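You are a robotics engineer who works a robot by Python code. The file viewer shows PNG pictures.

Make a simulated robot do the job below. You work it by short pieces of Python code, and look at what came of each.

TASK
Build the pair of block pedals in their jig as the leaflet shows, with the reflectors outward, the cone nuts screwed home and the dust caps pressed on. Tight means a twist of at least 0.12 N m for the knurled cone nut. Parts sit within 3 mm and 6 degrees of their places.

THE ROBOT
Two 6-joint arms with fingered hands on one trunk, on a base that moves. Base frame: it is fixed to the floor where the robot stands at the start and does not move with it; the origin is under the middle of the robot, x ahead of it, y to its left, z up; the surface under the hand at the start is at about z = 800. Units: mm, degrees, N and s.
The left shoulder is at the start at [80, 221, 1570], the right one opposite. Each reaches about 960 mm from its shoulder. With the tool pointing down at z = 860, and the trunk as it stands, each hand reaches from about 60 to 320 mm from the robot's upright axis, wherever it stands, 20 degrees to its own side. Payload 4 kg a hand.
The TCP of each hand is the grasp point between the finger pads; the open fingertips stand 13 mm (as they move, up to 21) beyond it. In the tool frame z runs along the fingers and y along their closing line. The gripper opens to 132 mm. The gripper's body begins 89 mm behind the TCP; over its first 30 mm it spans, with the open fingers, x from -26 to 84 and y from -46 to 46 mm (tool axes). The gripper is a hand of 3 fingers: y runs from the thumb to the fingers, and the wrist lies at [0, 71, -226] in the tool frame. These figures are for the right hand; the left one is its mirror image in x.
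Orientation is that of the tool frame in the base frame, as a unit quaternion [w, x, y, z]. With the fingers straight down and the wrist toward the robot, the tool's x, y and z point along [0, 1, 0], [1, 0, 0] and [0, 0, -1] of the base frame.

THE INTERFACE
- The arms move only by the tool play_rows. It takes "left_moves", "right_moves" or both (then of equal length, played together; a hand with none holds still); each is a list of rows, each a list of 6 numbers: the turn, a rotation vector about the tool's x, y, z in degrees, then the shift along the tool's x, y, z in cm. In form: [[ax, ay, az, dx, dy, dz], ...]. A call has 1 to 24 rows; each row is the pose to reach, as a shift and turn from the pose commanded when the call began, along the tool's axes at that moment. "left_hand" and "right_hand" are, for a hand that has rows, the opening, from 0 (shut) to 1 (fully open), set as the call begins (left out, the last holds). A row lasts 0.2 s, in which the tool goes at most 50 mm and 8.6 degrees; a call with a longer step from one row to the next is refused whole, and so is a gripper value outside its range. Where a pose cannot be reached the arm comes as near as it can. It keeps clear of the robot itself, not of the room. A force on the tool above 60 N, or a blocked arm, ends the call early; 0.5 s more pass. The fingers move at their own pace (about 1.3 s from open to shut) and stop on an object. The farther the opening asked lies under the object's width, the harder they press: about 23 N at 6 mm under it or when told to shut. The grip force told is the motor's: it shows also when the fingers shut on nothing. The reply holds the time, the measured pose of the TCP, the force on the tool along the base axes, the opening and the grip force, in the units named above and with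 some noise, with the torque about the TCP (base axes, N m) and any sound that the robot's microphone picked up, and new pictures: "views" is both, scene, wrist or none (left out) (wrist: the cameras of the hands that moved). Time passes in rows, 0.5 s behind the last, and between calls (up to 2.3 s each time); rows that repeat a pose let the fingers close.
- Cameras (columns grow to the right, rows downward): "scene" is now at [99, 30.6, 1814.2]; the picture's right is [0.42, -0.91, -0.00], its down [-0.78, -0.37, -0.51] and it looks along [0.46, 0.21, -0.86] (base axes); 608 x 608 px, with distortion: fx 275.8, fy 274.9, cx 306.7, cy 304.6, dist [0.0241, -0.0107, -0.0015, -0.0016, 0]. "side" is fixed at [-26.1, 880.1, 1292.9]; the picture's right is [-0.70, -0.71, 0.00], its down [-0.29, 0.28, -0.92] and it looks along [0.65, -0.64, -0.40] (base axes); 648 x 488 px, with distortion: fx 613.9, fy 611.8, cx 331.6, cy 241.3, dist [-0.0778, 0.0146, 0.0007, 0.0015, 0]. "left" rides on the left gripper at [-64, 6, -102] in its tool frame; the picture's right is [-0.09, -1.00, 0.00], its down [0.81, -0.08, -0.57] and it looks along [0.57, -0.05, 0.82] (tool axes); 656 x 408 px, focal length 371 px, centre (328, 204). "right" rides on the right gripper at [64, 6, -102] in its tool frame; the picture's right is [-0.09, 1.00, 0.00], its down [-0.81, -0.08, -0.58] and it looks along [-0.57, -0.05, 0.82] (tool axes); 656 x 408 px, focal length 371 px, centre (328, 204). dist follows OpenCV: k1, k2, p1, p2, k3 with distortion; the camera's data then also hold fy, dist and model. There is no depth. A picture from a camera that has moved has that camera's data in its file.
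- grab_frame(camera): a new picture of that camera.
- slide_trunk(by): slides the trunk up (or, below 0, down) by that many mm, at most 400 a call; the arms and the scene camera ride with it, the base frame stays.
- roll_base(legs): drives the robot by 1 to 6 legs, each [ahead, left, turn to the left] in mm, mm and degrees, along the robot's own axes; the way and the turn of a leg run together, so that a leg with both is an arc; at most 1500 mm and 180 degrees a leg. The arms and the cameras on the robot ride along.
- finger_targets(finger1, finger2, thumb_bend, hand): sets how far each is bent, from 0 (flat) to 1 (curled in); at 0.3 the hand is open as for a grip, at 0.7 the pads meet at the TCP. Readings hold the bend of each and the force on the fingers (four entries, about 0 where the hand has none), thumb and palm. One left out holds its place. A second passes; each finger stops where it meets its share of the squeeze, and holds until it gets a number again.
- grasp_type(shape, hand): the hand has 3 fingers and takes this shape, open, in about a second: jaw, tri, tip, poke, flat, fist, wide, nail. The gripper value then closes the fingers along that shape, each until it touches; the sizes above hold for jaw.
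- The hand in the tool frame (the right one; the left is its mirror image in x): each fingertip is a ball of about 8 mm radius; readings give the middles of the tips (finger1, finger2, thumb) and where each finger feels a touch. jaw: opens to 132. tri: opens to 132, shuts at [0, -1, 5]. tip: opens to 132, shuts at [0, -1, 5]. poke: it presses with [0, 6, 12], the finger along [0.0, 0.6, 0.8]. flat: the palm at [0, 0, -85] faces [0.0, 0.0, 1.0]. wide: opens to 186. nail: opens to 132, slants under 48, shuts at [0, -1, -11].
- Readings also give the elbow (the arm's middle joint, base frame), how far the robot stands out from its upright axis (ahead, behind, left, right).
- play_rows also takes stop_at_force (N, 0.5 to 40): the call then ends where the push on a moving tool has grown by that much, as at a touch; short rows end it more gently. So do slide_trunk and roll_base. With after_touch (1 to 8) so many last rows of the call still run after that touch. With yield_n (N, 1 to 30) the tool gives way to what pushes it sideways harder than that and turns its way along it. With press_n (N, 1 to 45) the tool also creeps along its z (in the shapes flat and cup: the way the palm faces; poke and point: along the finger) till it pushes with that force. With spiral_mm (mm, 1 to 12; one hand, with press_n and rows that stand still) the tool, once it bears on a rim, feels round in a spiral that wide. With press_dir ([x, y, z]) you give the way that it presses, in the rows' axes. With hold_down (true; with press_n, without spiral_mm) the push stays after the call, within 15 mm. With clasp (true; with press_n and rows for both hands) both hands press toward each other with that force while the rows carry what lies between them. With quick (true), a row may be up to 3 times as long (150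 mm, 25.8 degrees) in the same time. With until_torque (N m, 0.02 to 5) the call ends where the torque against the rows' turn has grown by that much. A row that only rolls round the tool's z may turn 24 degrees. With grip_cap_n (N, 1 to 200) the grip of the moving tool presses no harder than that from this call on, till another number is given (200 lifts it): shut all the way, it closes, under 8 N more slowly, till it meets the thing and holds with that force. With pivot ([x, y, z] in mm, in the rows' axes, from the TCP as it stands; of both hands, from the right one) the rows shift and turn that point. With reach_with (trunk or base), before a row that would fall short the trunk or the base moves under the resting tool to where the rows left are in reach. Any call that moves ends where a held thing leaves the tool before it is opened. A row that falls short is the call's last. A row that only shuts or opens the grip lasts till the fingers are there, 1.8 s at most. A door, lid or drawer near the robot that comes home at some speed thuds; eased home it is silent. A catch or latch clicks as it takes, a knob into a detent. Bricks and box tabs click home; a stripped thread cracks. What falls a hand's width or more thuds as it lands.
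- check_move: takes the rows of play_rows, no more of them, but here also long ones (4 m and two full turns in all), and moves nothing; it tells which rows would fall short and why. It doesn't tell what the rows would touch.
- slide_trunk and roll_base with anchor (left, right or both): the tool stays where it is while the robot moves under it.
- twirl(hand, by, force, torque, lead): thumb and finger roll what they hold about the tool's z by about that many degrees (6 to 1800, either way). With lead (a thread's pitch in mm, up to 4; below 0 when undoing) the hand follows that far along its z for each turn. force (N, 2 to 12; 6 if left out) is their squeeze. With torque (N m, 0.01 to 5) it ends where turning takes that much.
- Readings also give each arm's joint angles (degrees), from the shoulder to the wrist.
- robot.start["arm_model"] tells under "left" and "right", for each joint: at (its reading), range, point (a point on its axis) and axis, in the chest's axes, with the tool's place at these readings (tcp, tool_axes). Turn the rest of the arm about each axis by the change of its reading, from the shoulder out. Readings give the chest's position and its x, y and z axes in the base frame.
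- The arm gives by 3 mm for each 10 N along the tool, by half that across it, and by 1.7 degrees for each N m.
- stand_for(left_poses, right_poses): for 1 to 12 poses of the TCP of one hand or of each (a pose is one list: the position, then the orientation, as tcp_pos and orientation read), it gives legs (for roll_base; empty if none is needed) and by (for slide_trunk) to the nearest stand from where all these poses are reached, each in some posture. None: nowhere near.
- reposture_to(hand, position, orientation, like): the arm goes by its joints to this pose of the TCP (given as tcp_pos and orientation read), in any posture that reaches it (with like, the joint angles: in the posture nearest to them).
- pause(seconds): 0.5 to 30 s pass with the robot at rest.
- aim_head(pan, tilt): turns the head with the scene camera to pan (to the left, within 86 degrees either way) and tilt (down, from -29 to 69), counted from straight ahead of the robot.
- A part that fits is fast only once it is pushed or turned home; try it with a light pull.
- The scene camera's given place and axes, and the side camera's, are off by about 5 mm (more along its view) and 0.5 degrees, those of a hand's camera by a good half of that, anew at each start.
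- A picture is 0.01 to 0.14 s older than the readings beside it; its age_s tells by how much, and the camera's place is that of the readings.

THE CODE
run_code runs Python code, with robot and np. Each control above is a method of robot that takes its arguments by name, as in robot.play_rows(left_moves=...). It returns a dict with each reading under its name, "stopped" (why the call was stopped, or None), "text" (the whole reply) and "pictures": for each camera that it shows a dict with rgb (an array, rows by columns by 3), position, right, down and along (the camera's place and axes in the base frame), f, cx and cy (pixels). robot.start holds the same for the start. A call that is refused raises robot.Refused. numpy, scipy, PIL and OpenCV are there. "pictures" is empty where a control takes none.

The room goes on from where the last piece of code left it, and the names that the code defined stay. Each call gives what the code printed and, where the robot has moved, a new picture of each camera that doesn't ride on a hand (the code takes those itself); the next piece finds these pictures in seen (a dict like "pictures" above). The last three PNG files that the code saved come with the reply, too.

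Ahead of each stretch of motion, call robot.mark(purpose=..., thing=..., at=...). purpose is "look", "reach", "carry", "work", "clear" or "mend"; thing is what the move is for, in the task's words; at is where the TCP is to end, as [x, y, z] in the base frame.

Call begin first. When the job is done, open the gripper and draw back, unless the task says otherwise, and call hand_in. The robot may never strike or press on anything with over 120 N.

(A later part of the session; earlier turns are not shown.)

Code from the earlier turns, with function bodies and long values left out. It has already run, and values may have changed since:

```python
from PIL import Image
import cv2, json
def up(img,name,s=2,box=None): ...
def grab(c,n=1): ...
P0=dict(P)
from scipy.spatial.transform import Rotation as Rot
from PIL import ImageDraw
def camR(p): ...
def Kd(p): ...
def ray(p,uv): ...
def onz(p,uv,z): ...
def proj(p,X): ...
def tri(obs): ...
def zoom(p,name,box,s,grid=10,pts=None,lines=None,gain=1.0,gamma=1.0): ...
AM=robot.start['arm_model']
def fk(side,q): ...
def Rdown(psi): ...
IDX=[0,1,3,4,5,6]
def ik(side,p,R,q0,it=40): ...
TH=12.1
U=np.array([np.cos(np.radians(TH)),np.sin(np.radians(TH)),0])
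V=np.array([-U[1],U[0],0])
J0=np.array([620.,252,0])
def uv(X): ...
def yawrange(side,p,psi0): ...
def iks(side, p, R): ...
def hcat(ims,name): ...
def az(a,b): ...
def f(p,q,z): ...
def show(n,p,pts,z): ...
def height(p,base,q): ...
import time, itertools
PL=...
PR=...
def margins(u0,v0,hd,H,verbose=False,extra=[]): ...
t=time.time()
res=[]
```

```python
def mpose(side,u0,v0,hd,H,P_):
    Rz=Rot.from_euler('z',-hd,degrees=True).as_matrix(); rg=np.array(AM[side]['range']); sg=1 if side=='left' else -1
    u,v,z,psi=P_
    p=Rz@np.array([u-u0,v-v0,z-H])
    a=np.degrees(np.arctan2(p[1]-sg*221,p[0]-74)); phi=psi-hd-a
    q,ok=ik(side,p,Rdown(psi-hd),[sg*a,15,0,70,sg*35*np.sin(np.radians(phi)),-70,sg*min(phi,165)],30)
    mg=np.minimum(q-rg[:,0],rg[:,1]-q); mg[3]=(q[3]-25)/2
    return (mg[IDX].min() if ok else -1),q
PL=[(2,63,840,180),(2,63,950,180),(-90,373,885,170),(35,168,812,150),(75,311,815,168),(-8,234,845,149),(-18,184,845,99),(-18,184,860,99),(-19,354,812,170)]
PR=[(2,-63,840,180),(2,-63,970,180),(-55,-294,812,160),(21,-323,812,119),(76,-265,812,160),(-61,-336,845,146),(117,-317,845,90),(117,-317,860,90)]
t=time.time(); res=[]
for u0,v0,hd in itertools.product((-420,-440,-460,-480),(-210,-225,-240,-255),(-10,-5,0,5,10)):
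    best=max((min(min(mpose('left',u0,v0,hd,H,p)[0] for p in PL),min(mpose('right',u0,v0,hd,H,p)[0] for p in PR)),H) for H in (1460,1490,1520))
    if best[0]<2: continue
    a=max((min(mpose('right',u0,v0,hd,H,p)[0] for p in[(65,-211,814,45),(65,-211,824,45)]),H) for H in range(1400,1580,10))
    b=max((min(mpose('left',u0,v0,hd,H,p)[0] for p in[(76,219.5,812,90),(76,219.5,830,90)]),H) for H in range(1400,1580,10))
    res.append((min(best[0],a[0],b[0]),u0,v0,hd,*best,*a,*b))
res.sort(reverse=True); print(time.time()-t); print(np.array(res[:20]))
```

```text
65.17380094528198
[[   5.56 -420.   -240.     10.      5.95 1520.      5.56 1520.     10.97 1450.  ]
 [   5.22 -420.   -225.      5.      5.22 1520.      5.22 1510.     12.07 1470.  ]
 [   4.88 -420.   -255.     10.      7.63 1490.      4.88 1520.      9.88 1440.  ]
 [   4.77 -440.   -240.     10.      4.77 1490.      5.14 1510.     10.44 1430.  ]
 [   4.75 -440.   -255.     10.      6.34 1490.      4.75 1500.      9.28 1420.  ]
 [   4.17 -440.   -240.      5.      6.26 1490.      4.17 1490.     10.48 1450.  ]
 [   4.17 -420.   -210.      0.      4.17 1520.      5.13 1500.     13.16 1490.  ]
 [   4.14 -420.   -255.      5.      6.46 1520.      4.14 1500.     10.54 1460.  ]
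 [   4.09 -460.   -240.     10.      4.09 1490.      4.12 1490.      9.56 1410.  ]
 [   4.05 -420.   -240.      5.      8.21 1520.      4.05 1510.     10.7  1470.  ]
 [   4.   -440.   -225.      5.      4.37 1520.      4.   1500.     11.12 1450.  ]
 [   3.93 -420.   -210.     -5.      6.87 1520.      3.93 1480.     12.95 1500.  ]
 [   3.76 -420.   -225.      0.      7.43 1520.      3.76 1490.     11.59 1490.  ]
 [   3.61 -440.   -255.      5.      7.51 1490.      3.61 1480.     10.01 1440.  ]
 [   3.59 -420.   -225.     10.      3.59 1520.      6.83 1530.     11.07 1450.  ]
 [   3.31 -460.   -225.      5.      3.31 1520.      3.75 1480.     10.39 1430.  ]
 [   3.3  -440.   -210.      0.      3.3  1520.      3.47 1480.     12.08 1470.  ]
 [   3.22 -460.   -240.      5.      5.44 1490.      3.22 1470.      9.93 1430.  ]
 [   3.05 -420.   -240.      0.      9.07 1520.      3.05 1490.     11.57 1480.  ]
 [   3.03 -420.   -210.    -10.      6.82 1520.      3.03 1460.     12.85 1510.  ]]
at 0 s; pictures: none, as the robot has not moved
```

```python
from scipy.spatial.transform import Slerp
ST=dict(robot.start)
LOG=[]
def upd(r):
    for k,v in r.items():
        if k!='pictures': ST[k]=v
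    LOG.append({k:v for k,v in r.items() if k not in('pictures','text')})
    return r
def q2R(q): return Rot.from_quat([q[1],q[2],q[3],q[0]]).as_matrix()
def pose(s): return np.array(ST[s+'_tcp_pos'],float), q2R(ST[s+'_orientation'])
MT=np.c_[U,V,[0,0,1]]   # table axes in base
def T2B(x): return J0+MT@np.array(x,float)
def B2T(X): return (np.array(X,float)-J0)@MT
def RT(psi): return MT@Rdown(psi)
def tp(u,v,z,psi): return T2B([u,v,z]),RT(psi)
def tpose(s):
    p,R=pose(s); Rt=MT.T@R
    return B2T(p), np.degrees(np.arctan2(Rt[1,1],Rt[0,1]))%360, np.degrees(Rt[:2,2])
def chest(): return np.array(ST['chest position'],float), np.array(ST['chest axes'],float).T
def rows_from(s,poses,base=None):
    p0,R0=base or pose(s)
    return [[*np.degrees(Rot.from_matrix(R0.T@R).as_rotvec()).tolist(),*(R0.T@(p-p0)/10).tolist()] for p,R in poses]
def st(*sides):
    for s in sides or('left','right'):
        p,psi,tl=tpose(s)
        print(s,'T',p,'psi %.1f'%psi,'tilt',tl,'F',MT.T@np.array(ST[s+'_wrist_force']),'Tq',MT.T@np.array(ST[s+'_wrist_torque']),'gap',ST[s+'_finger_gap'],'gf',ST[s+'_grasp_force'],'\n   tips',ST[s+'_fingertips'],'ff',ST[s+'_finger forces'],'q',np.round(np.array(ST[s+'_joint angles'])[IDX]))
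    print('t',ST['time_s'],'stopped',ST['stopped'])
STAND=(-435,-232,3,1490)
for side,Ps in(('left',PL+[(76,219.5,812,90)]),('right',PR+[(65,-211,814,45)])):
    print(side,[round(float(mpose(side,*STAND,p)[0]),1) for p in Ps])
tgt=T2B([STAND[0],STAND[1],0]); print(tgt,TH+STAND[2])
_,qL=mpose('left',*STAND,(-88,373,965,175)); _,qR=mpose('right',*STAND,(-86,-163,965,175)); print(qL,qR)
c,Cx=chest()
def jpath(s,q1,n):
    q0=np.array(ST[s+'_joint angles']); p0,R0=pose(s); pf,Rf,_=fk(s,q0); c,Cx=chest()
    dp=p0-(c+Cx@pf); out=[]
    for k in range(1,n+1):
        t=k/n; w=t-0.5*np.sin(2*np.pi*t)/(2*np.pi)
        p,R,_=fk(s,q0+(q1-q0)*w); out.append((c+Cx@p+dp,Cx@R))
    return out
for s,q in(('left',qL),('right',qR)):
    pa=jpath(s,q,24)
    print(s); 
    for p,R in pa[::3]+pa[-1:]: print(B2T(p),MT.T@R[:,2],B2T(p+R@[0,80,10]))
    rw=np.array(rows_from(s,pa)); 
    print(max(np.degrees(Rot.from_matrix(a[1].T@b[1]).magnitude()) for a,b in zip(pa,pa[1:])),max(np.linalg.norm(a[0]-b[0]) for a,b in zip(pa,pa[1:])))
```

```text
left [9.6, 5.8, 29.1, 26.1, 13.9, 28.9, 9.4, 7.3, 18.7, 6.1]
right [21.2, 32.5, 35.4, 28.1, 25.2, 39.5, 16.6, 14.2, 4.3]
[243.3  -66.03   0.  ] 15.1
[ 58.25  10.16   0.    96.46  35.91 -88.48 118.72] [ -53.78   -3.63    0.    112.72  -34.39  -88.06 -123.62]
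left
[ 102.14  -37.87 1039.31] [ 0.48 -0.08 -0.87] [ 175.95  -48.69 1069.88]
[ 107.45   15.2  1038.39] [ 0.52  0.02 -0.86] [ 180.75   22.36 1071.2 ]
[ 102.     95.34 1036.99] [ 0.51  0.16 -0.84] [ 166.84  128.87 1071.21]
[  69.8   196.83 1034.44] [ 0.42  0.32 -0.85] [ 109.65  259.38 1066.06]
[   7.26  288.13 1031.08] [ 0.23  0.39 -0.89] [   7.01  365.56 1053.56]
[ -62.2   343.46 1029.9 ] [ 0.06  0.31 -0.95] [-100.43  413.74 1039.77]
[-114.08  366.96 1032.66] [-0.01  0.17 -0.98] [-175.31  419.4  1032.14]
[-145.16  375.09 1037.31] [-0.01  0.06 -1.  ] [-216.8   411.42 1030.41]
[-159.27  377.39 1040.64] [-0.  0. -1.] [-234.43  404.89 1030.91]
10.917312810669998 38.022641149960464
right
[ -97.   -205.16  983.84] [ 0.03  0.02 -1.  ] [ -17.68 -217.41  976.19]
[ -93.99 -180.33  976.82] [ 0.13  0.1  -0.99] [ -13.49 -175.89  977.43]
[ -99.87 -143.49  972.8 ] [ 0.21  0.24 -0.95] [ -26.09 -113.73  985.91]
[-128.46 -101.38  975.95] [ 0.2  0.4 -0.9] [ -79.98  -42.38 1001.82]
[-181.71  -77.04  985.6 ] [ 0.08  0.46 -0.88] [-176.95   -1.72 1013.98]
[-235.98  -83.68  999.28] [-0.03  0.37 -0.93] [-272.98  -14.34 1017.23]
[-271.03 -107.07 1016.14] [-0.06  0.21 -0.98] [-332.46  -55.05 1020.55]
[-288.7  -129.37 1032.56] [-0.03  0.07 -1.  ] [-360.56  -93.19 1027.35]
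[-295.65 -141.89 1042.73] [-0.  0. -1.] [-370.82 -114.4  1033.  ]
11.400867405509938 20.285509715668667
at 0 s; pictures: none, as the robot has not moved
```

```python
def jpath(s,q1,n,ease=0.1):
    q0=np.array(ST[s+'_joint angles']); p0,R0=pose(s); pf,Rf,_=fk(s,q0); c,Cx=chest()
    dp=p0-(c+Cx@pf); dR=R0@(Cx@Rf).T; out=[]
    for k in range(1,n+1):
        t=k/n; w=t-ease*np.sin(2*np.pi*t)/(2*np.pi)
        p,R,_=fk(s,q0+(q1-q0)*w); out.append((c+Cx@p+dp,dR@Cx@R))
    return out
pl=jpath('left',qL,24,0.05); pr=jpath('right',qR,24,0.05)
for pa in(pl,pr): print(max(np.degrees(Rot.from_matrix(a[1].T@b[1]).magnitude()) for a,b in zip(pa,pa[1:])))
print(robot.check_move(left_moves=rows_from('left',pl),right_moves=rows_from('right',pr))['text'])
```

```text
7.664597763752531
8.006921301788688
every row is in reach
left fingertips at the last pose, as now bent (base frame): [[312.0, 609.0, 1037.0], [309.0, 585.0, 1037.0], [458.0, 576.0, 1037.0]]
right fingertips at the last pose, as now bent (base frame): [[283.0, 49.0, 1038.0], [286.0, 73.0, 1038.0], [432.0, 40.0, 1038.0]]
at 0 s; pictures: scene, side
```

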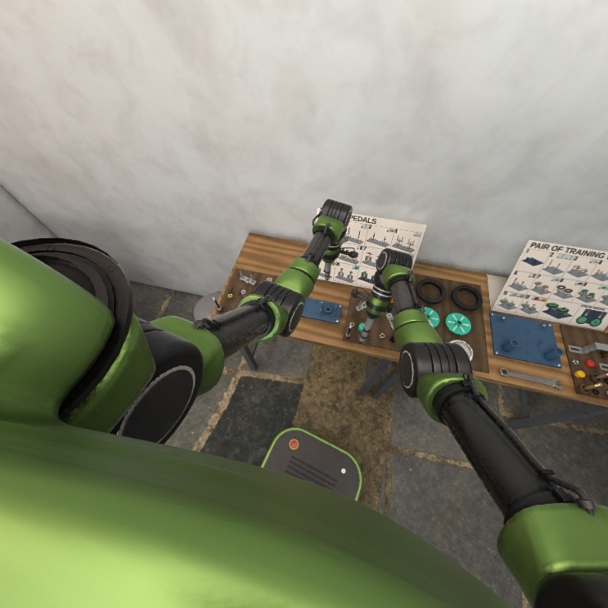

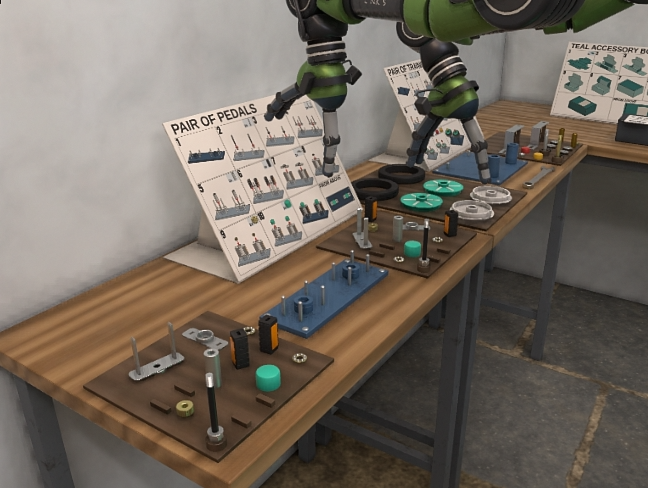

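```python
def mark(purpose,thing,atT): robot.mark(purpose=purpose,thing=thing,at=[float(round(x,1)) for x in T2B(atT[:3])])
mark('reach','the two spindles',(-88,373,965))
upd(robot.grasp_type(shape='tri',hand='left')); upd(robot.grasp_type(shape='tip',hand='right')); st()
r=upd(robot.play_rows(left_moves=rows_from('left',pl),right_moves=rows_from('right',pr),left_hand=0.25,right_hand=0.25)); st()
print(r['text'])
VIEWS={}
def look(name,cams=('left','right'),n=4):
    for c in cams:
        p=grab(c,n); 
        if c in('left','right'): p['tcp']=pose(c)
        p['cam']=c; VIEWS[name+'_'+c[0] if c in('left','right') else name+'_'+c]=p
look('v1',('left','right','side','scene'))
up(VIEWS['v1_l']['rgb'],'a.png',2); up(VIEWS['v1_r']['rgb'],'b.png',2)
```

```text
left T [  99.03  -52.32 1039.4 ] psi 347.8 tilt [26.63 -5.81] F [-0.14 -0.17  0.2 ] Tq [-0.01  0.   -0.01] gap 132.1 gf 0.1 
   tips [[-12.1, 74.3, 5.4], [11.4, 74.1, 4.3], [0.3, -75.1, 4.9]] ff [0.0, 0.0, 0.0, 0.1, 0.1, 0.0] q [   0.   37.   57.    0. -105.    0.]
right T [ -98.69 -211.82  986.3 ] psi 347.9 tilt [-0.1  -0.06] F [0.2  0.47 0.3 ] Tq [-0.    0.04  0.  ] gap 131.7 gf 0.0 
   tips [[11.2, 74.0, 5.1], [-11.9, 73.7, 5.3], [0.8, -75.1, 4.0]] ff [0.1, 0.1, 0.0, 0.0, 0.0, 0.0] q [ -24.   42.   38.   17. -116.   26.]
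t 1.8 stopped None
left T [-160.79  376.78 1041.6 ] psi 159.9 tilt [-0.2  -0.11] F [-0.82 -0.03 -0.5 ] Tq [-0.02 -0.02  0.02] gap 33.5 gf 0.0 
   tips [[-12.4, 24.3, 4.6], [11.6, 24.0, 4.8], [0.3, -26.3, 4.6]] ff [0.1, 0.0, 0.1, 0.0, 0.1, 0.0] q [ 58.  10.  97.  36. -88. 119.]
right T [-299.07 -141.35 1044.1 ] psi 159.9 tilt [-0.61 -0.08] F [ 0.61 -0.03 -0.1 ] Tq [ 0.01  0.01 -0.01] gap 32.8 gf 0.0 
   tips [[11.8, 23.9, 5.2], [-12.2, 23.9, 4.8], [-0.1, -25.3, 3.6]] ff [0.0, 0.0, 0.0, 0.0, 0.2, 0.0] q [ -53.   -4.  113.  -34.  -88. -124.]
t 7.9 stopped None
time_s: 7.9
left_tcp_pos: [383.8, 586.7, 1041.6]
left_orientation: [-0.002, -0.656, 0.755, 0.0]
left_wrist_force: [-0.8, -0.2, -0.5]
left_wrist_torque: [-0.02, -0.02, 0.02]
left_finger_gap: 33.5
left_grasp_force: 0.0
left_shape: tri
left_bend: [0.6, 0.6, 0.6]
left_finger forces: [0.1, 0.0, 0.1, 0.0, 0.1, 0.0]
left_fingertips: [[-12.4, 24.3, 4.6], [11.6, 24.0, 4.8], [0.3, -26.3, 4.6]]
left_joint angles: [58.1, 9.8, 0.0, 96.8, 36.0, -88.3, 118.8]
left_elbow: [129.5, 309.3, 1210.0]
right_tcp_pos: [357.2, 51.1, 1044.1]
right_orientation: [-0.005, -0.656, 0.755, 0.002]
right_wrist_force: [0.6, 0.1, -0.1]
right_wrist_torque: [0.01, 0.01, -0.01]
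right_finger_gap: 32.8
right_grasp_force: 0.0
right_shape: tip
right_bend: [0.6, 0.6, 0.6]
right_finger forces: [0.0, 0.0, 0.0, 0.0, 0.2, 0.0]
right_fingertips: [[11.8, 23.9, 5.2], [-12.2, 23.9, 4.8], [-0.1, -25.3, 3.6]]
right_joint angles: [-53.4, -3.8, 0.0, 113.0, -34.1, -88.2, -124.0]
right_elbow: [89.1, -209.7, 1192.6]
left joints allow a turn about the tool's z of: [40.0, -50.0]
right joints allow a turn about the tool's z of: [40.0, -40.0]
trunk travel left (down, up): [-823.0, 17.0]
robot x, y, heading: [-0.1, 0.9, 0.0]
stands out: [451.0, 290.0, 676.0, 319.0]
chest position: [1.1, 2.5, 1570.3]
chest axes: [[1.0, 0.0, -0.0013], [0.0, 1.0, -0.0013], [0.0013, 0.0013, 1.0]]
head pan, tilt: [25.1, 59.5]
at 8 s; pictures: scene, side, a.png, b.png
```

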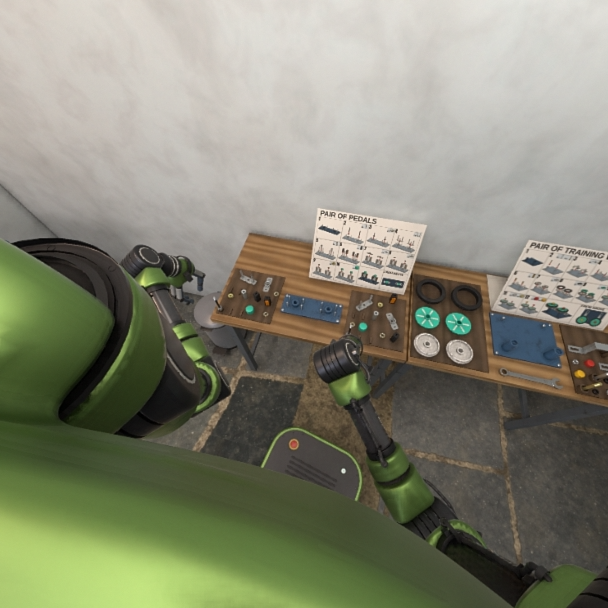

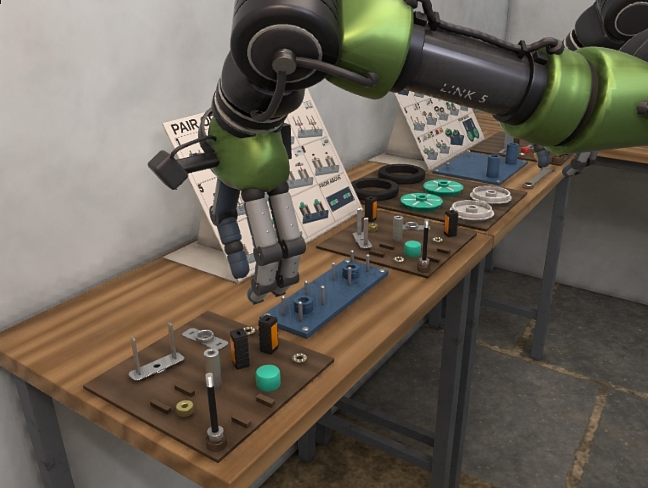

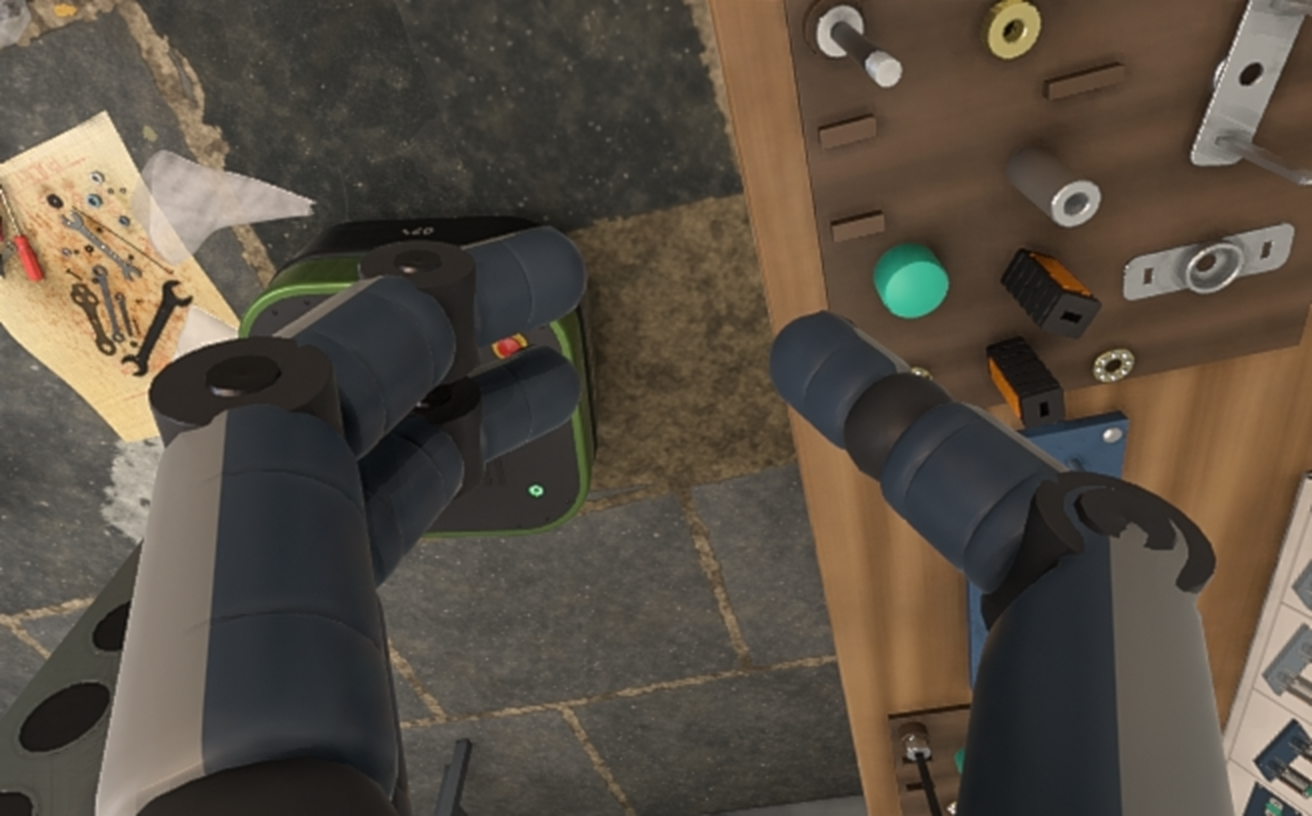

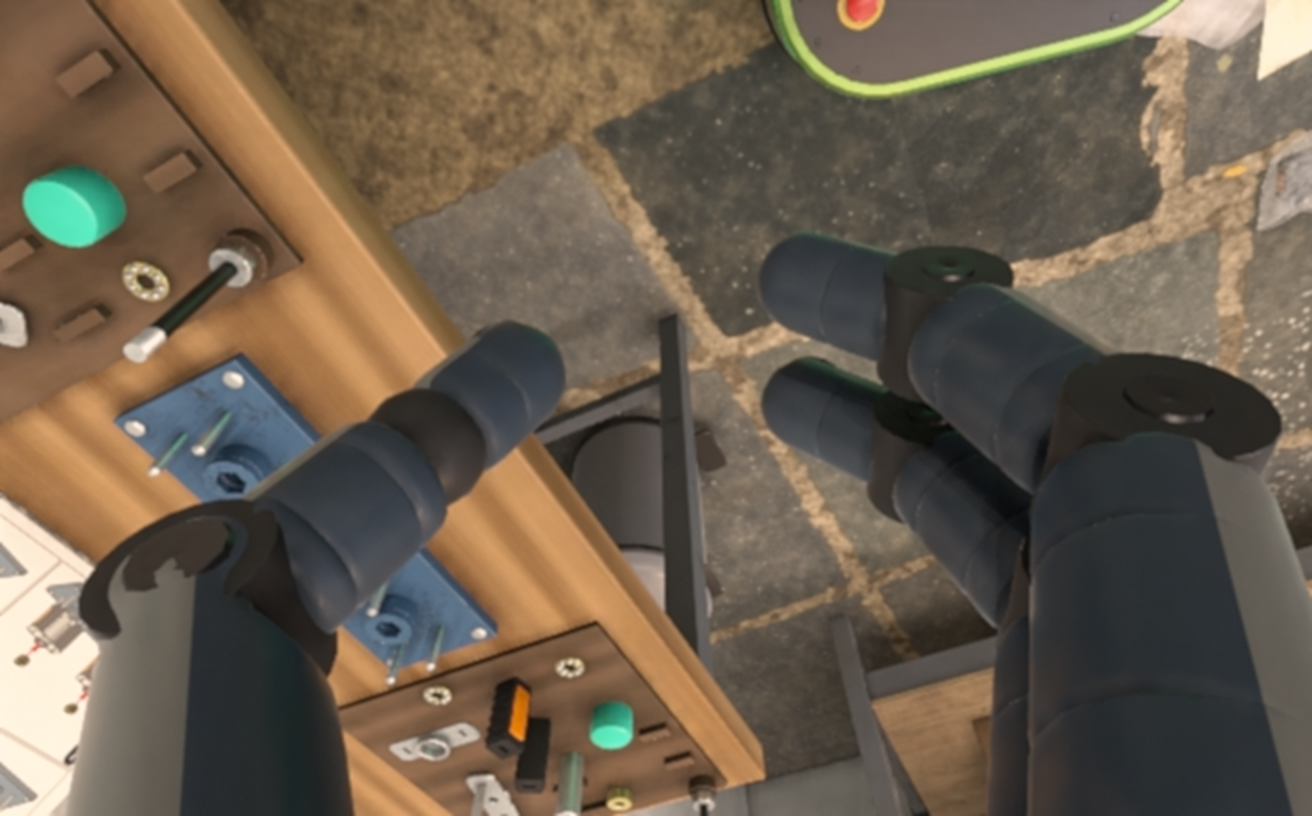

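```python
Sc1=VIEWS['v1_scene']
zoom(Sc1,'a.png',(190,190,500,470),4.6,grid=20)
for q in[(362,393),(386,386),(252,368),(395,385),(300,429),(360,478),(264,460)]: print(q,B2T(onz(Sc1,q,0)),B2T(onz(Sc1,q,250)))
```

```text
(362, 393) [ -83.36 -360.84    0.  ] [-148.96 -325.64  250.  ]
(386, 386) [  -3.88 -506.95    0.  ] [ -80.44 -451.61  250.  ]
(252, 368) [-85.25 379.03   0.  ] [-150.6   312.29  250.  ]
(395, 385) [  15.83 -563.33    0.  ] [ -63.44 -500.23  250.  ]
(300, 429) [-377.84  -23.83    0.  ] [-402.87  -35.07  250.  ]
(360, 478) [-544.45 -407.26    0.  ] [-546.53 -365.66  250.  ]
(264, 460) [-580.49  137.62    0.  ] [-577.6   104.14  250.  ]
at 8 s; pictures: a.png
```

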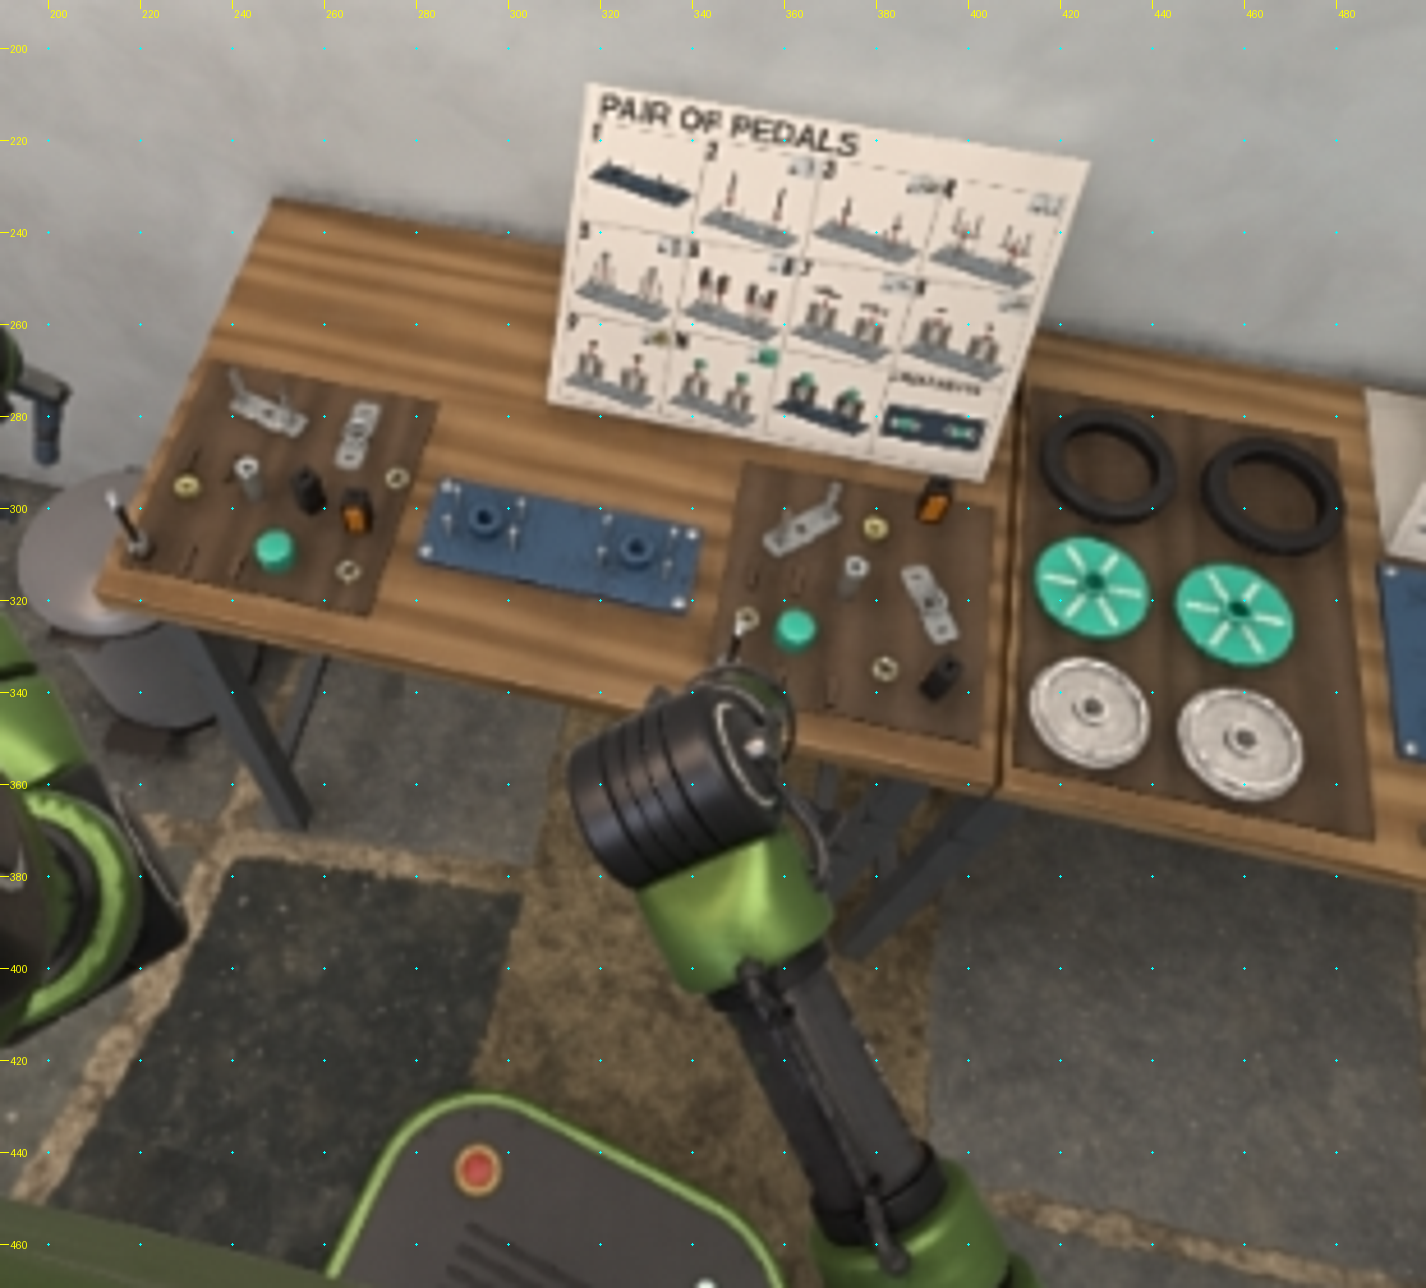

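```python
mark('reach','the two spindles',(-88,373,965))
r=upd(robot.roll_base(legs=[[233.0,-98.0,15.1]])); print(ST['robot x, y, heading'],B2T([*ST['robot x, y, heading'][:2],0]),r['stopped']); st()
look('v2',('left','right'))
if r['stopped'] is None:
    r=upd(robot.slide_trunk(by=-80)); st(); print(ST['chest position'])
    look('v3',('left','right','side','scene'))
up(VIEWS['v3_l']['rgb'],'a.png',2); up(VIEWS['v3_r']['rgb'],'b.png',2)
```

```text
[246.4, -63.4, 15.4] [-431.41 -230.08    0.  ] None
left T [ -86.56  376.2  1041.4 ] psi 175.3 tilt [-0.12 -0.23] F [ 1.47  0.2  -0.5 ] Tq [-0.02  0.04 -0.03] gap 33.5 gf 0.1 
   tips [[-12.4, 24.3, 4.6], [11.6, 24.0, 4.8], [0.3, -26.3, 4.6]] ff [0.0, 0.0, 0.1, 0.0, 0.0, 0.0] q [ 58.  10.  97.  36. -88. 119.]
right T [ -82.4  -161.11 1043.9 ] psi 175.1 tilt [-0.57  0.  ] F [ 0.41  0.01 -0.1 ] Tq [0.02 0.01 0.01] gap 32.8 gf 0.0 
   tips [[11.8, 23.9, 5.2], [-12.2, 23.9, 4.8], [-0.1, -25.3, 3.6]] ff [0.1, 0.0, 0.1, 0.1, 0.0, 0.1] q [ -53.   -4.  113.  -34.  -88. -124.]
t 10.7 stopped None
left T [-85.57 374.15 962.7 ] psi 175.3 tilt [-0.12 -0.23] F [-0.14 -0.17  0.  ] Tq [ 0.    0.   -0.01] gap 33.5 gf 0.1 
   tips [[-12.4, 24.3, 4.6], [11.6, 24.0, 4.8], [0.3, -26.3, 4.6]] ff [0.0, 0.1, 0.0, 0.0, 0.0, 0.0] q [ 58.  10.  97.  36. -88. 118.]
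right T [ -81.41 -161.73  962.8 ] psi 175.1 tilt [-0.57  0.  ] F [ 0.03 -0.31 -0.4 ] Tq [ 0.01 -0.04  0.01] gap 32.8 gf 0.1 
   tips [[11.8, 23.9, 5.2], [-12.2, 23.9, 4.8], [-0.1, -25.3, 3.6]] ff [0.0, 0.1, 0.0, 0.0, 0.0, 0.0] q [ -53.   -4.  113.  -34.  -88. -124.]
t 12.4 stopped None
[244.7, -63.4, 1493.7]
at 12 s; pictures: scene, side, a.png, b.png
```

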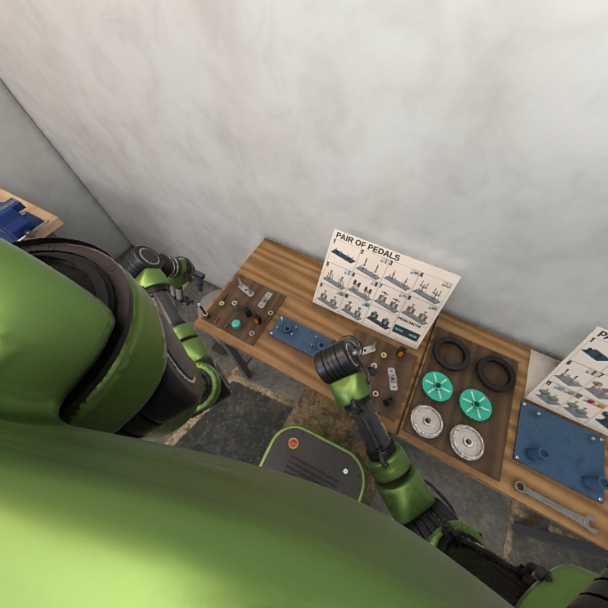

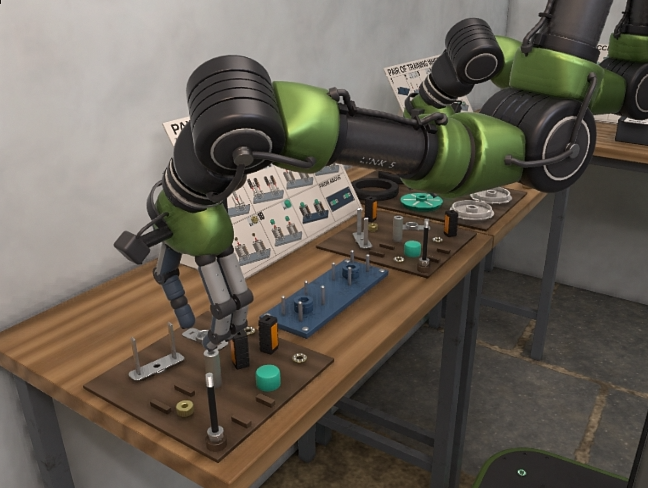

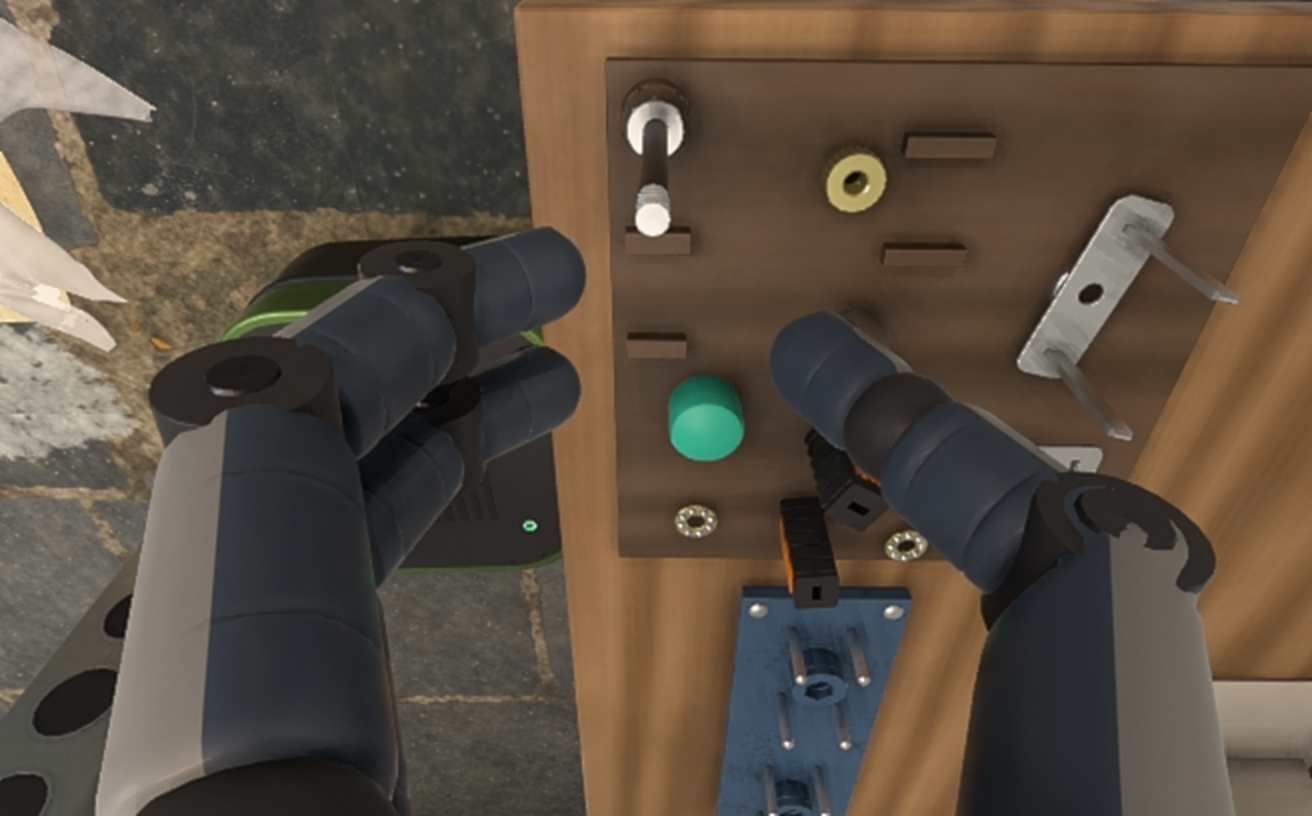

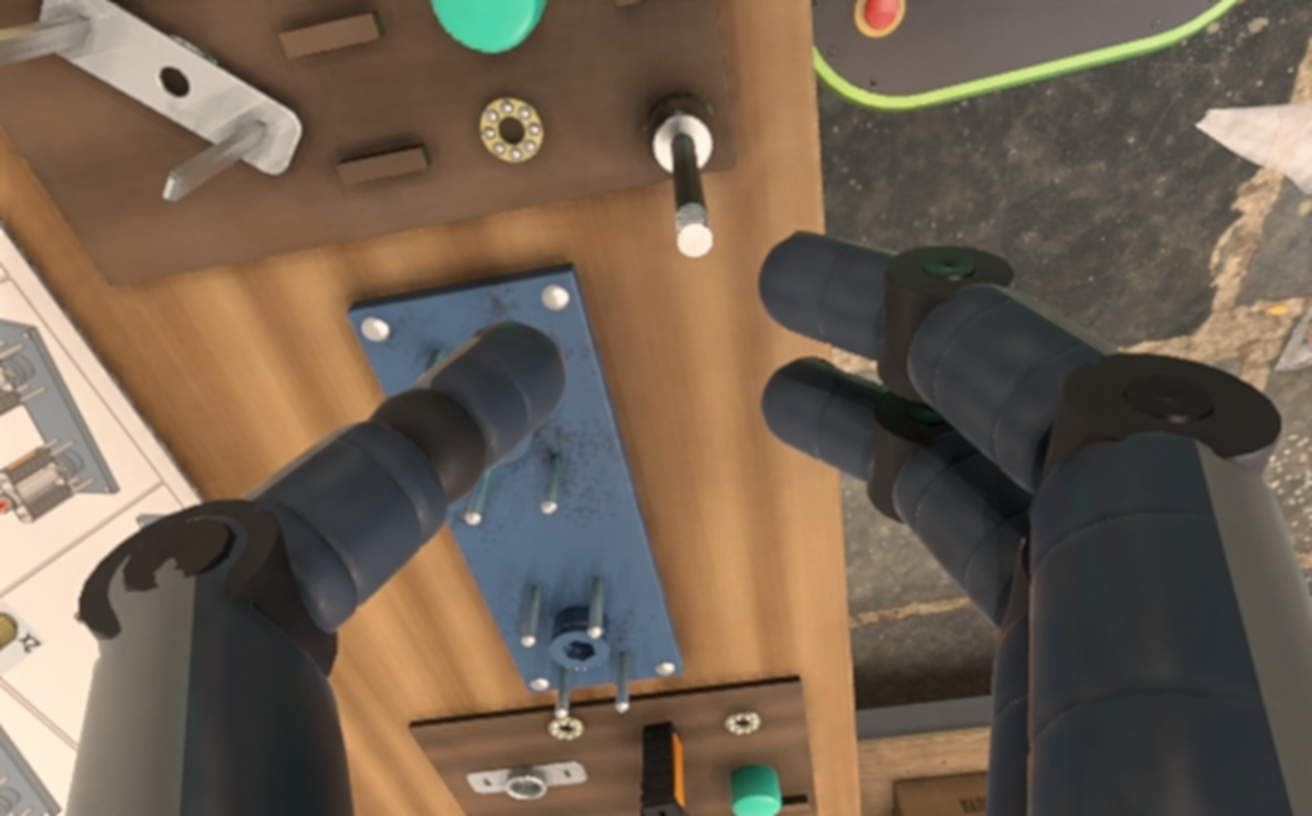

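```python
for i in range(4):
    p=robot.grab_frame(camera='left')['pictures']['left']; print(p['position'],np.array(p['along'])*100,np.array(p['right'])*100)
for k,p in VIEWS.items():
    if 'tcp' in p:
        t,R=p['tcp']; print(k,R.T@(p['position']-t),(camR(p)@R).ravel()*100)
up(VIEWS['v2_l']['rgb'],'a.png',2); up(VIEWS['v2_r']['rgb'],'b.png',2)
```

```text
[ 443.4  662.5 1063. ] [ 12.3  -56.31 -81.71] [97.6  21.75 -0.3 ]
[ 443.4  662.5 1063. ] [ 12.3  -56.31 -81.71] [97.6  21.75 -0.3 ]
[ 443.4  662.5 1063. ] [ 12.3  -56.31 -81.71] [97.6  21.75 -0.3 ]
[ 443.4  662.5 1063. ] [ 12.3  -56.31 -81.71] [97.6  21.75 -0.3 ]
v1_l [-63.09   6.17 -99.78] [ -9.3  -99.57   0.05  81.47  -7.64 -57.48  57.24  -5.3   81.83]
v1_r [  66.38    4.81 -100.83] [ -9.36  99.56   0.21 -81.55  -7.54 -57.38 -57.11  -5.55  81.9 ]
v2_l [ -61.94    6.01 -102.05] [ -9.1  -99.58  -0.1   81.48  -7.39 -57.5   57.25  -5.31  81.82]
v2_r [  64.32    4.71 -100.81] [ -9.26  99.57   0.12 -81.43  -7.5  -57.56 -57.31  -5.42  81.77]
v3_l [ -63.53    6.51 -100.55] [ -9.03 -99.59   0.09  81.61  -7.45 -57.31  57.09  -5.1   81.95]
v3_r [  64.1     6.52 -103.29] [ -9.16  99.58   0.19 -81.44  -7.38 -57.56 -57.3   -5.43  81.77]
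at 12 s; pictures: a.png, b.png
```

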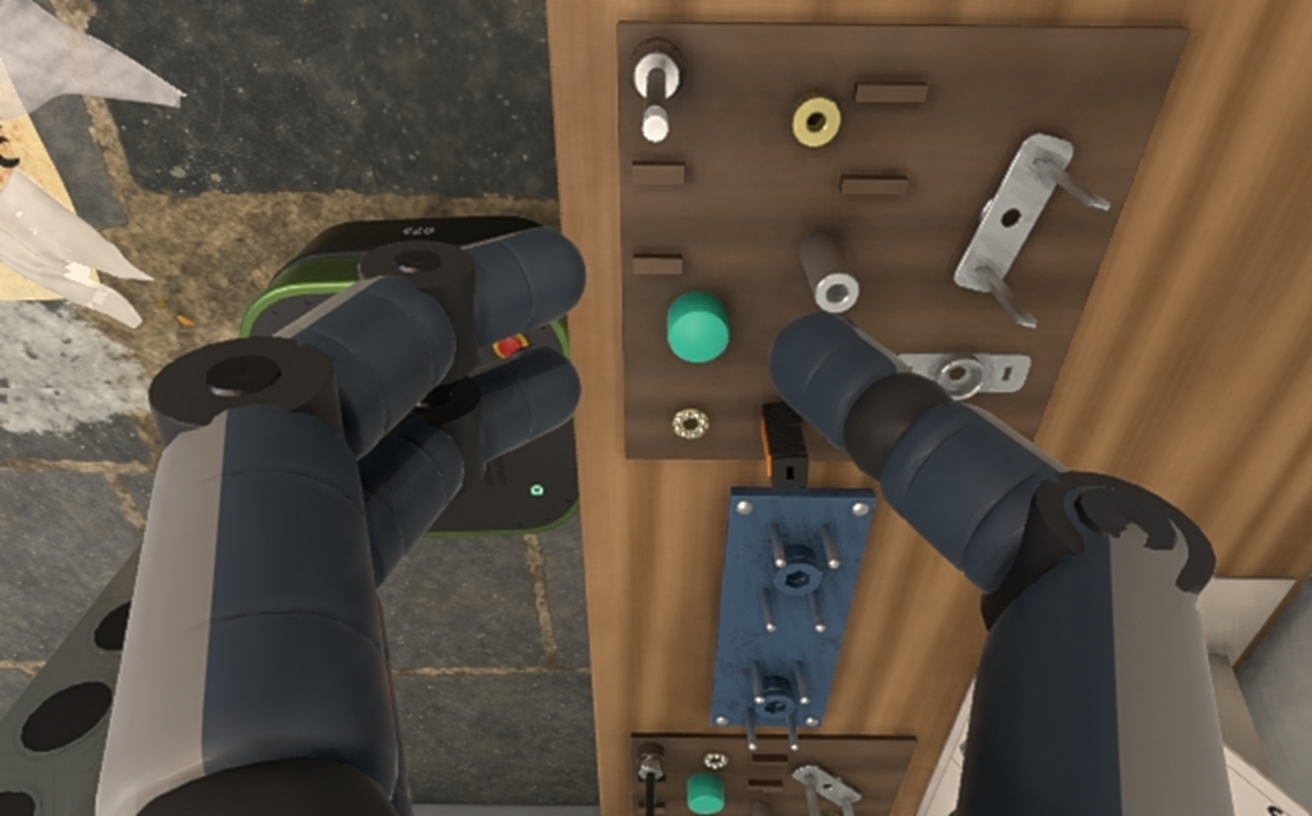

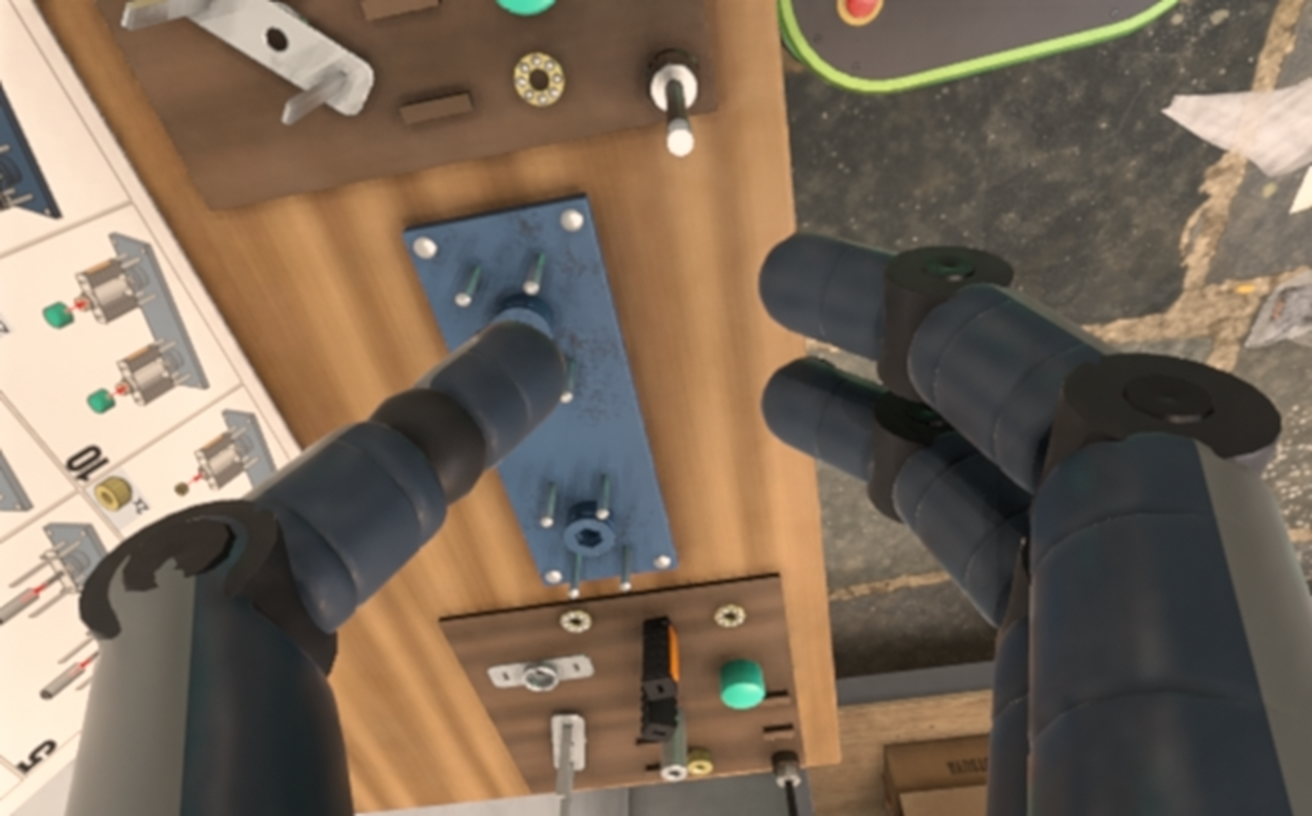

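```python
from scipy import ndimage as ndi
for c,k in(('left','v0_l'),('right','v0_r'),('side','v0_side')):
    p=dict(P0[c]); p['cam']=c
    if c!='side': p['tcp']=(np.array(robot.start[c+'_tcp_pos']),q2R(robot.start[c+'_orientation']))
    VIEWS[k]=p
# 2x picture coordinates
raw={
'v0_l':dict(pRlf=(1164,206),pRln=(1285,211),pLrn=(1215,428),pRrn=None,sLf=(1034,512),ringL1=(1026,586),oL1=(888,619),oL2=(987,647)),
'v0_r':dict(ringR1=(824,268),barR=(1046,147),nutR=(1205,107),oR2=(958,327),bR1=(843,422)),
'v1_l':dict(spL=(884,70),nutL=(1015,30),barL=(1076,203),iL=(1251,74),oL1=(1267,248),oL2=(1149,276),ringL1=(1113,366),bLA=(1072,317),bLB=(1044,409),sLf=(1112,435)),
'v1_r':dict(ringR2=(146,281),sRn=(233,380),sRf=(135,428),pRrf=(154,470),pRrn=(199,450),sLn=(480,633),pLlf=(391,680),pLln=(431,666),ringL1=(437,695),ringL2=(570,667)),
'v2_l':dict(spL=(655,128),nutL=(816,123),barL=(837,292),iL=(1011,217),oL1=(1007,373),ringL2=(690,424),bLB=(790,473),sLn=(744,508),sLf=(860,509),pLln=(780,562),pLlf=(834,563),pLrn=(770,627),pLrf=(820,627),pRln=(760,699),pRlf=(804,699),pRrn=(752,746),pRrf=(794,746),sRn=(721,721),sRf=(811,721),ringR2=(716,761)),
'v2_r':dict(spR=(680,142),ringR2=(539,79),iR=(277,39),sRn=(571,219),sRf=(424,247),pRrf=(463,299),pRrn=(532,287),pRln=(567,397),pLrf=(547,521),pLrn=(603,514),pLlf=(574,593),pLln=(626,585),sLf=(554,577),sLn=(663,562),ringL1=(576,621),ringL2=(730,616),barL=(674,772)),
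'v3_l':dict(spL=(652,219),nutL=(856,182),iL=(1091,293),ringL2=(696,521),ringL1=(906,545),bLA=(858,509),bLB=(816,593),sLn=(758,610),sLf=(893,611),pLln=(800,679),pLlf=(863,680),pLrn=(788,744),pLrf=(845,744)),
'v3_r':dict(spR=(695,239),ringR2=(512,130),iR=(175,81),sRn=(555,296),sRf=(375,328),pRlf=(473,517),pRln=(549,507),pLrf=(528,640),pLrn=(595,632),pLln=(623,707),sLf=(540,684),sLn=(665,668),ringL2=(743,722)),
}
OBS={k:{n:np.array(q)/2-.25 for n,q in d.items() if q} for k,d in raw.items()}
OBS['v0_side']={n:np.array(q) for n,q in dict(pRlf=(333,263),pRln=(349,267.5),pLrn=(322.3,286.4),pLrf=(305.7,281.4),pLln=(299.8,302.2),pLlf=(282.7,296.5),pRrf=(351.8,250.7),pRrn=(367.2,254.7),sLn=(304.7,328.7),sRn=(381.7,270.2),sRf=(347,260.5),ringL1=(248.7,330),ringL2=(299.2,357),oL1=(191.5,332.3),oL2=(218.5,343.7),ringR1=(437,238.8),ringR2=(398.4,258.5),barR=(398,217),nutR=(372.6,225),bR1=(451.5,211.3),spL=(208.8,373.8),nutL=(184.3,405),barL=(210.7,352.3),iL=(156.3,365.3),bLA=(238,332.7),bLB=(267.3,318.8)).items()}
def patch(p,q,r,s=8):
    M=np.array([[1/s,0,q[0]-r+.5/s],[0,1/s,q[1]-r+.5/s]])
    return cv2.warpAffine(p['rgb'],M,(int(2*r*s),int(2*r*s)),flags=cv2.INTER_CUBIC|cv2.WARP_INVERSE_MAP,borderMode=cv2.BORDER_REPLICATE),M
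def montage(items,name,r=10,s=6,cols=12):
    W=int(2*r*s); rows=(len(items)+cols-1)//cols; o=Image.new('RGB',(W*min(cols,len(items)),W*rows)); d=ImageDraw.Draw(o)
    for i,(lab,p,q,*more) in enumerate(items):
        im,M=patch(p,q,r,s); x,y=(i%cols)*W,(i//cols)*W; o.paste(Image.fromarray(im),(x,y))
        d.line([x+W/2-4,y+W/2,x+W/2+4,y+W/2],fill=(255,0,0)); d.line([x+W/2,y+W/2-4,x+W/2,y+W/2+4],fill=(255,0,0)); d.text((x+2,y+1),lab,fill=(255,255,0))
    o.save(name)
def refine(p,q,name,rad):
    # rad: expected radius in px
    r=max(4,rad*2.0); s=6
    im,M=patch(p,q,r,s); g=im.astype(float).mean(2); n=g.shape[0]
    yy,xx=np.mgrid[:n,:n]; d=np.hypot(xx-n/2+.5,yy-n/2+.5)/s
    if name[0] in 'ps' or name.startswith(('ring','bar','nut')):
        if name.startswith('nut'): g=im[...,1].astype(float)
        hi=np.percentile(g[d<rad],80); lo=np.percentile(g[(d>rad*1.4)],40)
        fr={'p':.65,'s':.45,'r':.35,'b':.6,'n':.65}[name[0]]
        if name.startswith('sp'): fr=.85
        m=g>lo+fr*(hi-lo); m=ndi.binary_closing(m,iterations=4 if name[0]=='r' else 1); m=ndi.binary_fill_holes(m)
    else:
        lo=np.percentile(g[d<rad],15); hi=np.percentile(g[(d>rad*1.3)&(d<rad*1.9)],60); m=g<(lo+hi)/2
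    lab,nn=ndi.label(m); cnt=np.bincount(lab[d<rad],minlength=nn+1); cnt[0]=0; m=lab==cnt.argmax()
    if name[0]=='r':
        c=cv2.convexHull(np.argwhere(m)[:,::-1].astype(np.int32)); mm=np.zeros(m.shape,np.uint8); cv2.fillConvexPoly(mm,c,1); m=mm>0
    cy,cx=ndi.center_of_mass(m); return M@[cx,cy,1]
def size(n):
    return 9 if n.startswith(('ring','bar')) else 10 if n.startswith('nut') else 4 if n[0] in 'si' else 2.3 if n[0]=='p' else 3
names=sorted({n for d in OBS.values() for n in d})
LM={}
for n in names:
    o=[(VIEWS[k],d[n]) for k,d in OBS.items() if n in d]
    LM[n]=tri(o)[0] if len(o)>1 else onz(*o[0],806)
items=[]
for k,d in OBS.items():
    for n in d:
        p=VIEWS[k]; dist=(LM[n]-p['position'])@p['along']
        q=refine(p,d[n],n,size(n)*p['f']/dist)
        if np.linalg.norm(q-d[n])<1.3 and k!='v0_side': d[n]=q
        elif k!='v0_side': print('kept',k,n,q-d[n])
        items.append((k+' '+n,p,d[n]))
montage(items,'a.png',r=12,s=5,cols=13)
```

```text
kept v0_l sLf [ 1.68 -0.08]
kept v1_l nutL [-0.55 -2.45]
kept v2_l sLn [-1.06 -1.12]
kept v2_r barL [ 2.17 -0.09]
kept v3_l ringL1 [-2.92  4.  ]
at 12 s; pictures: a.png
```

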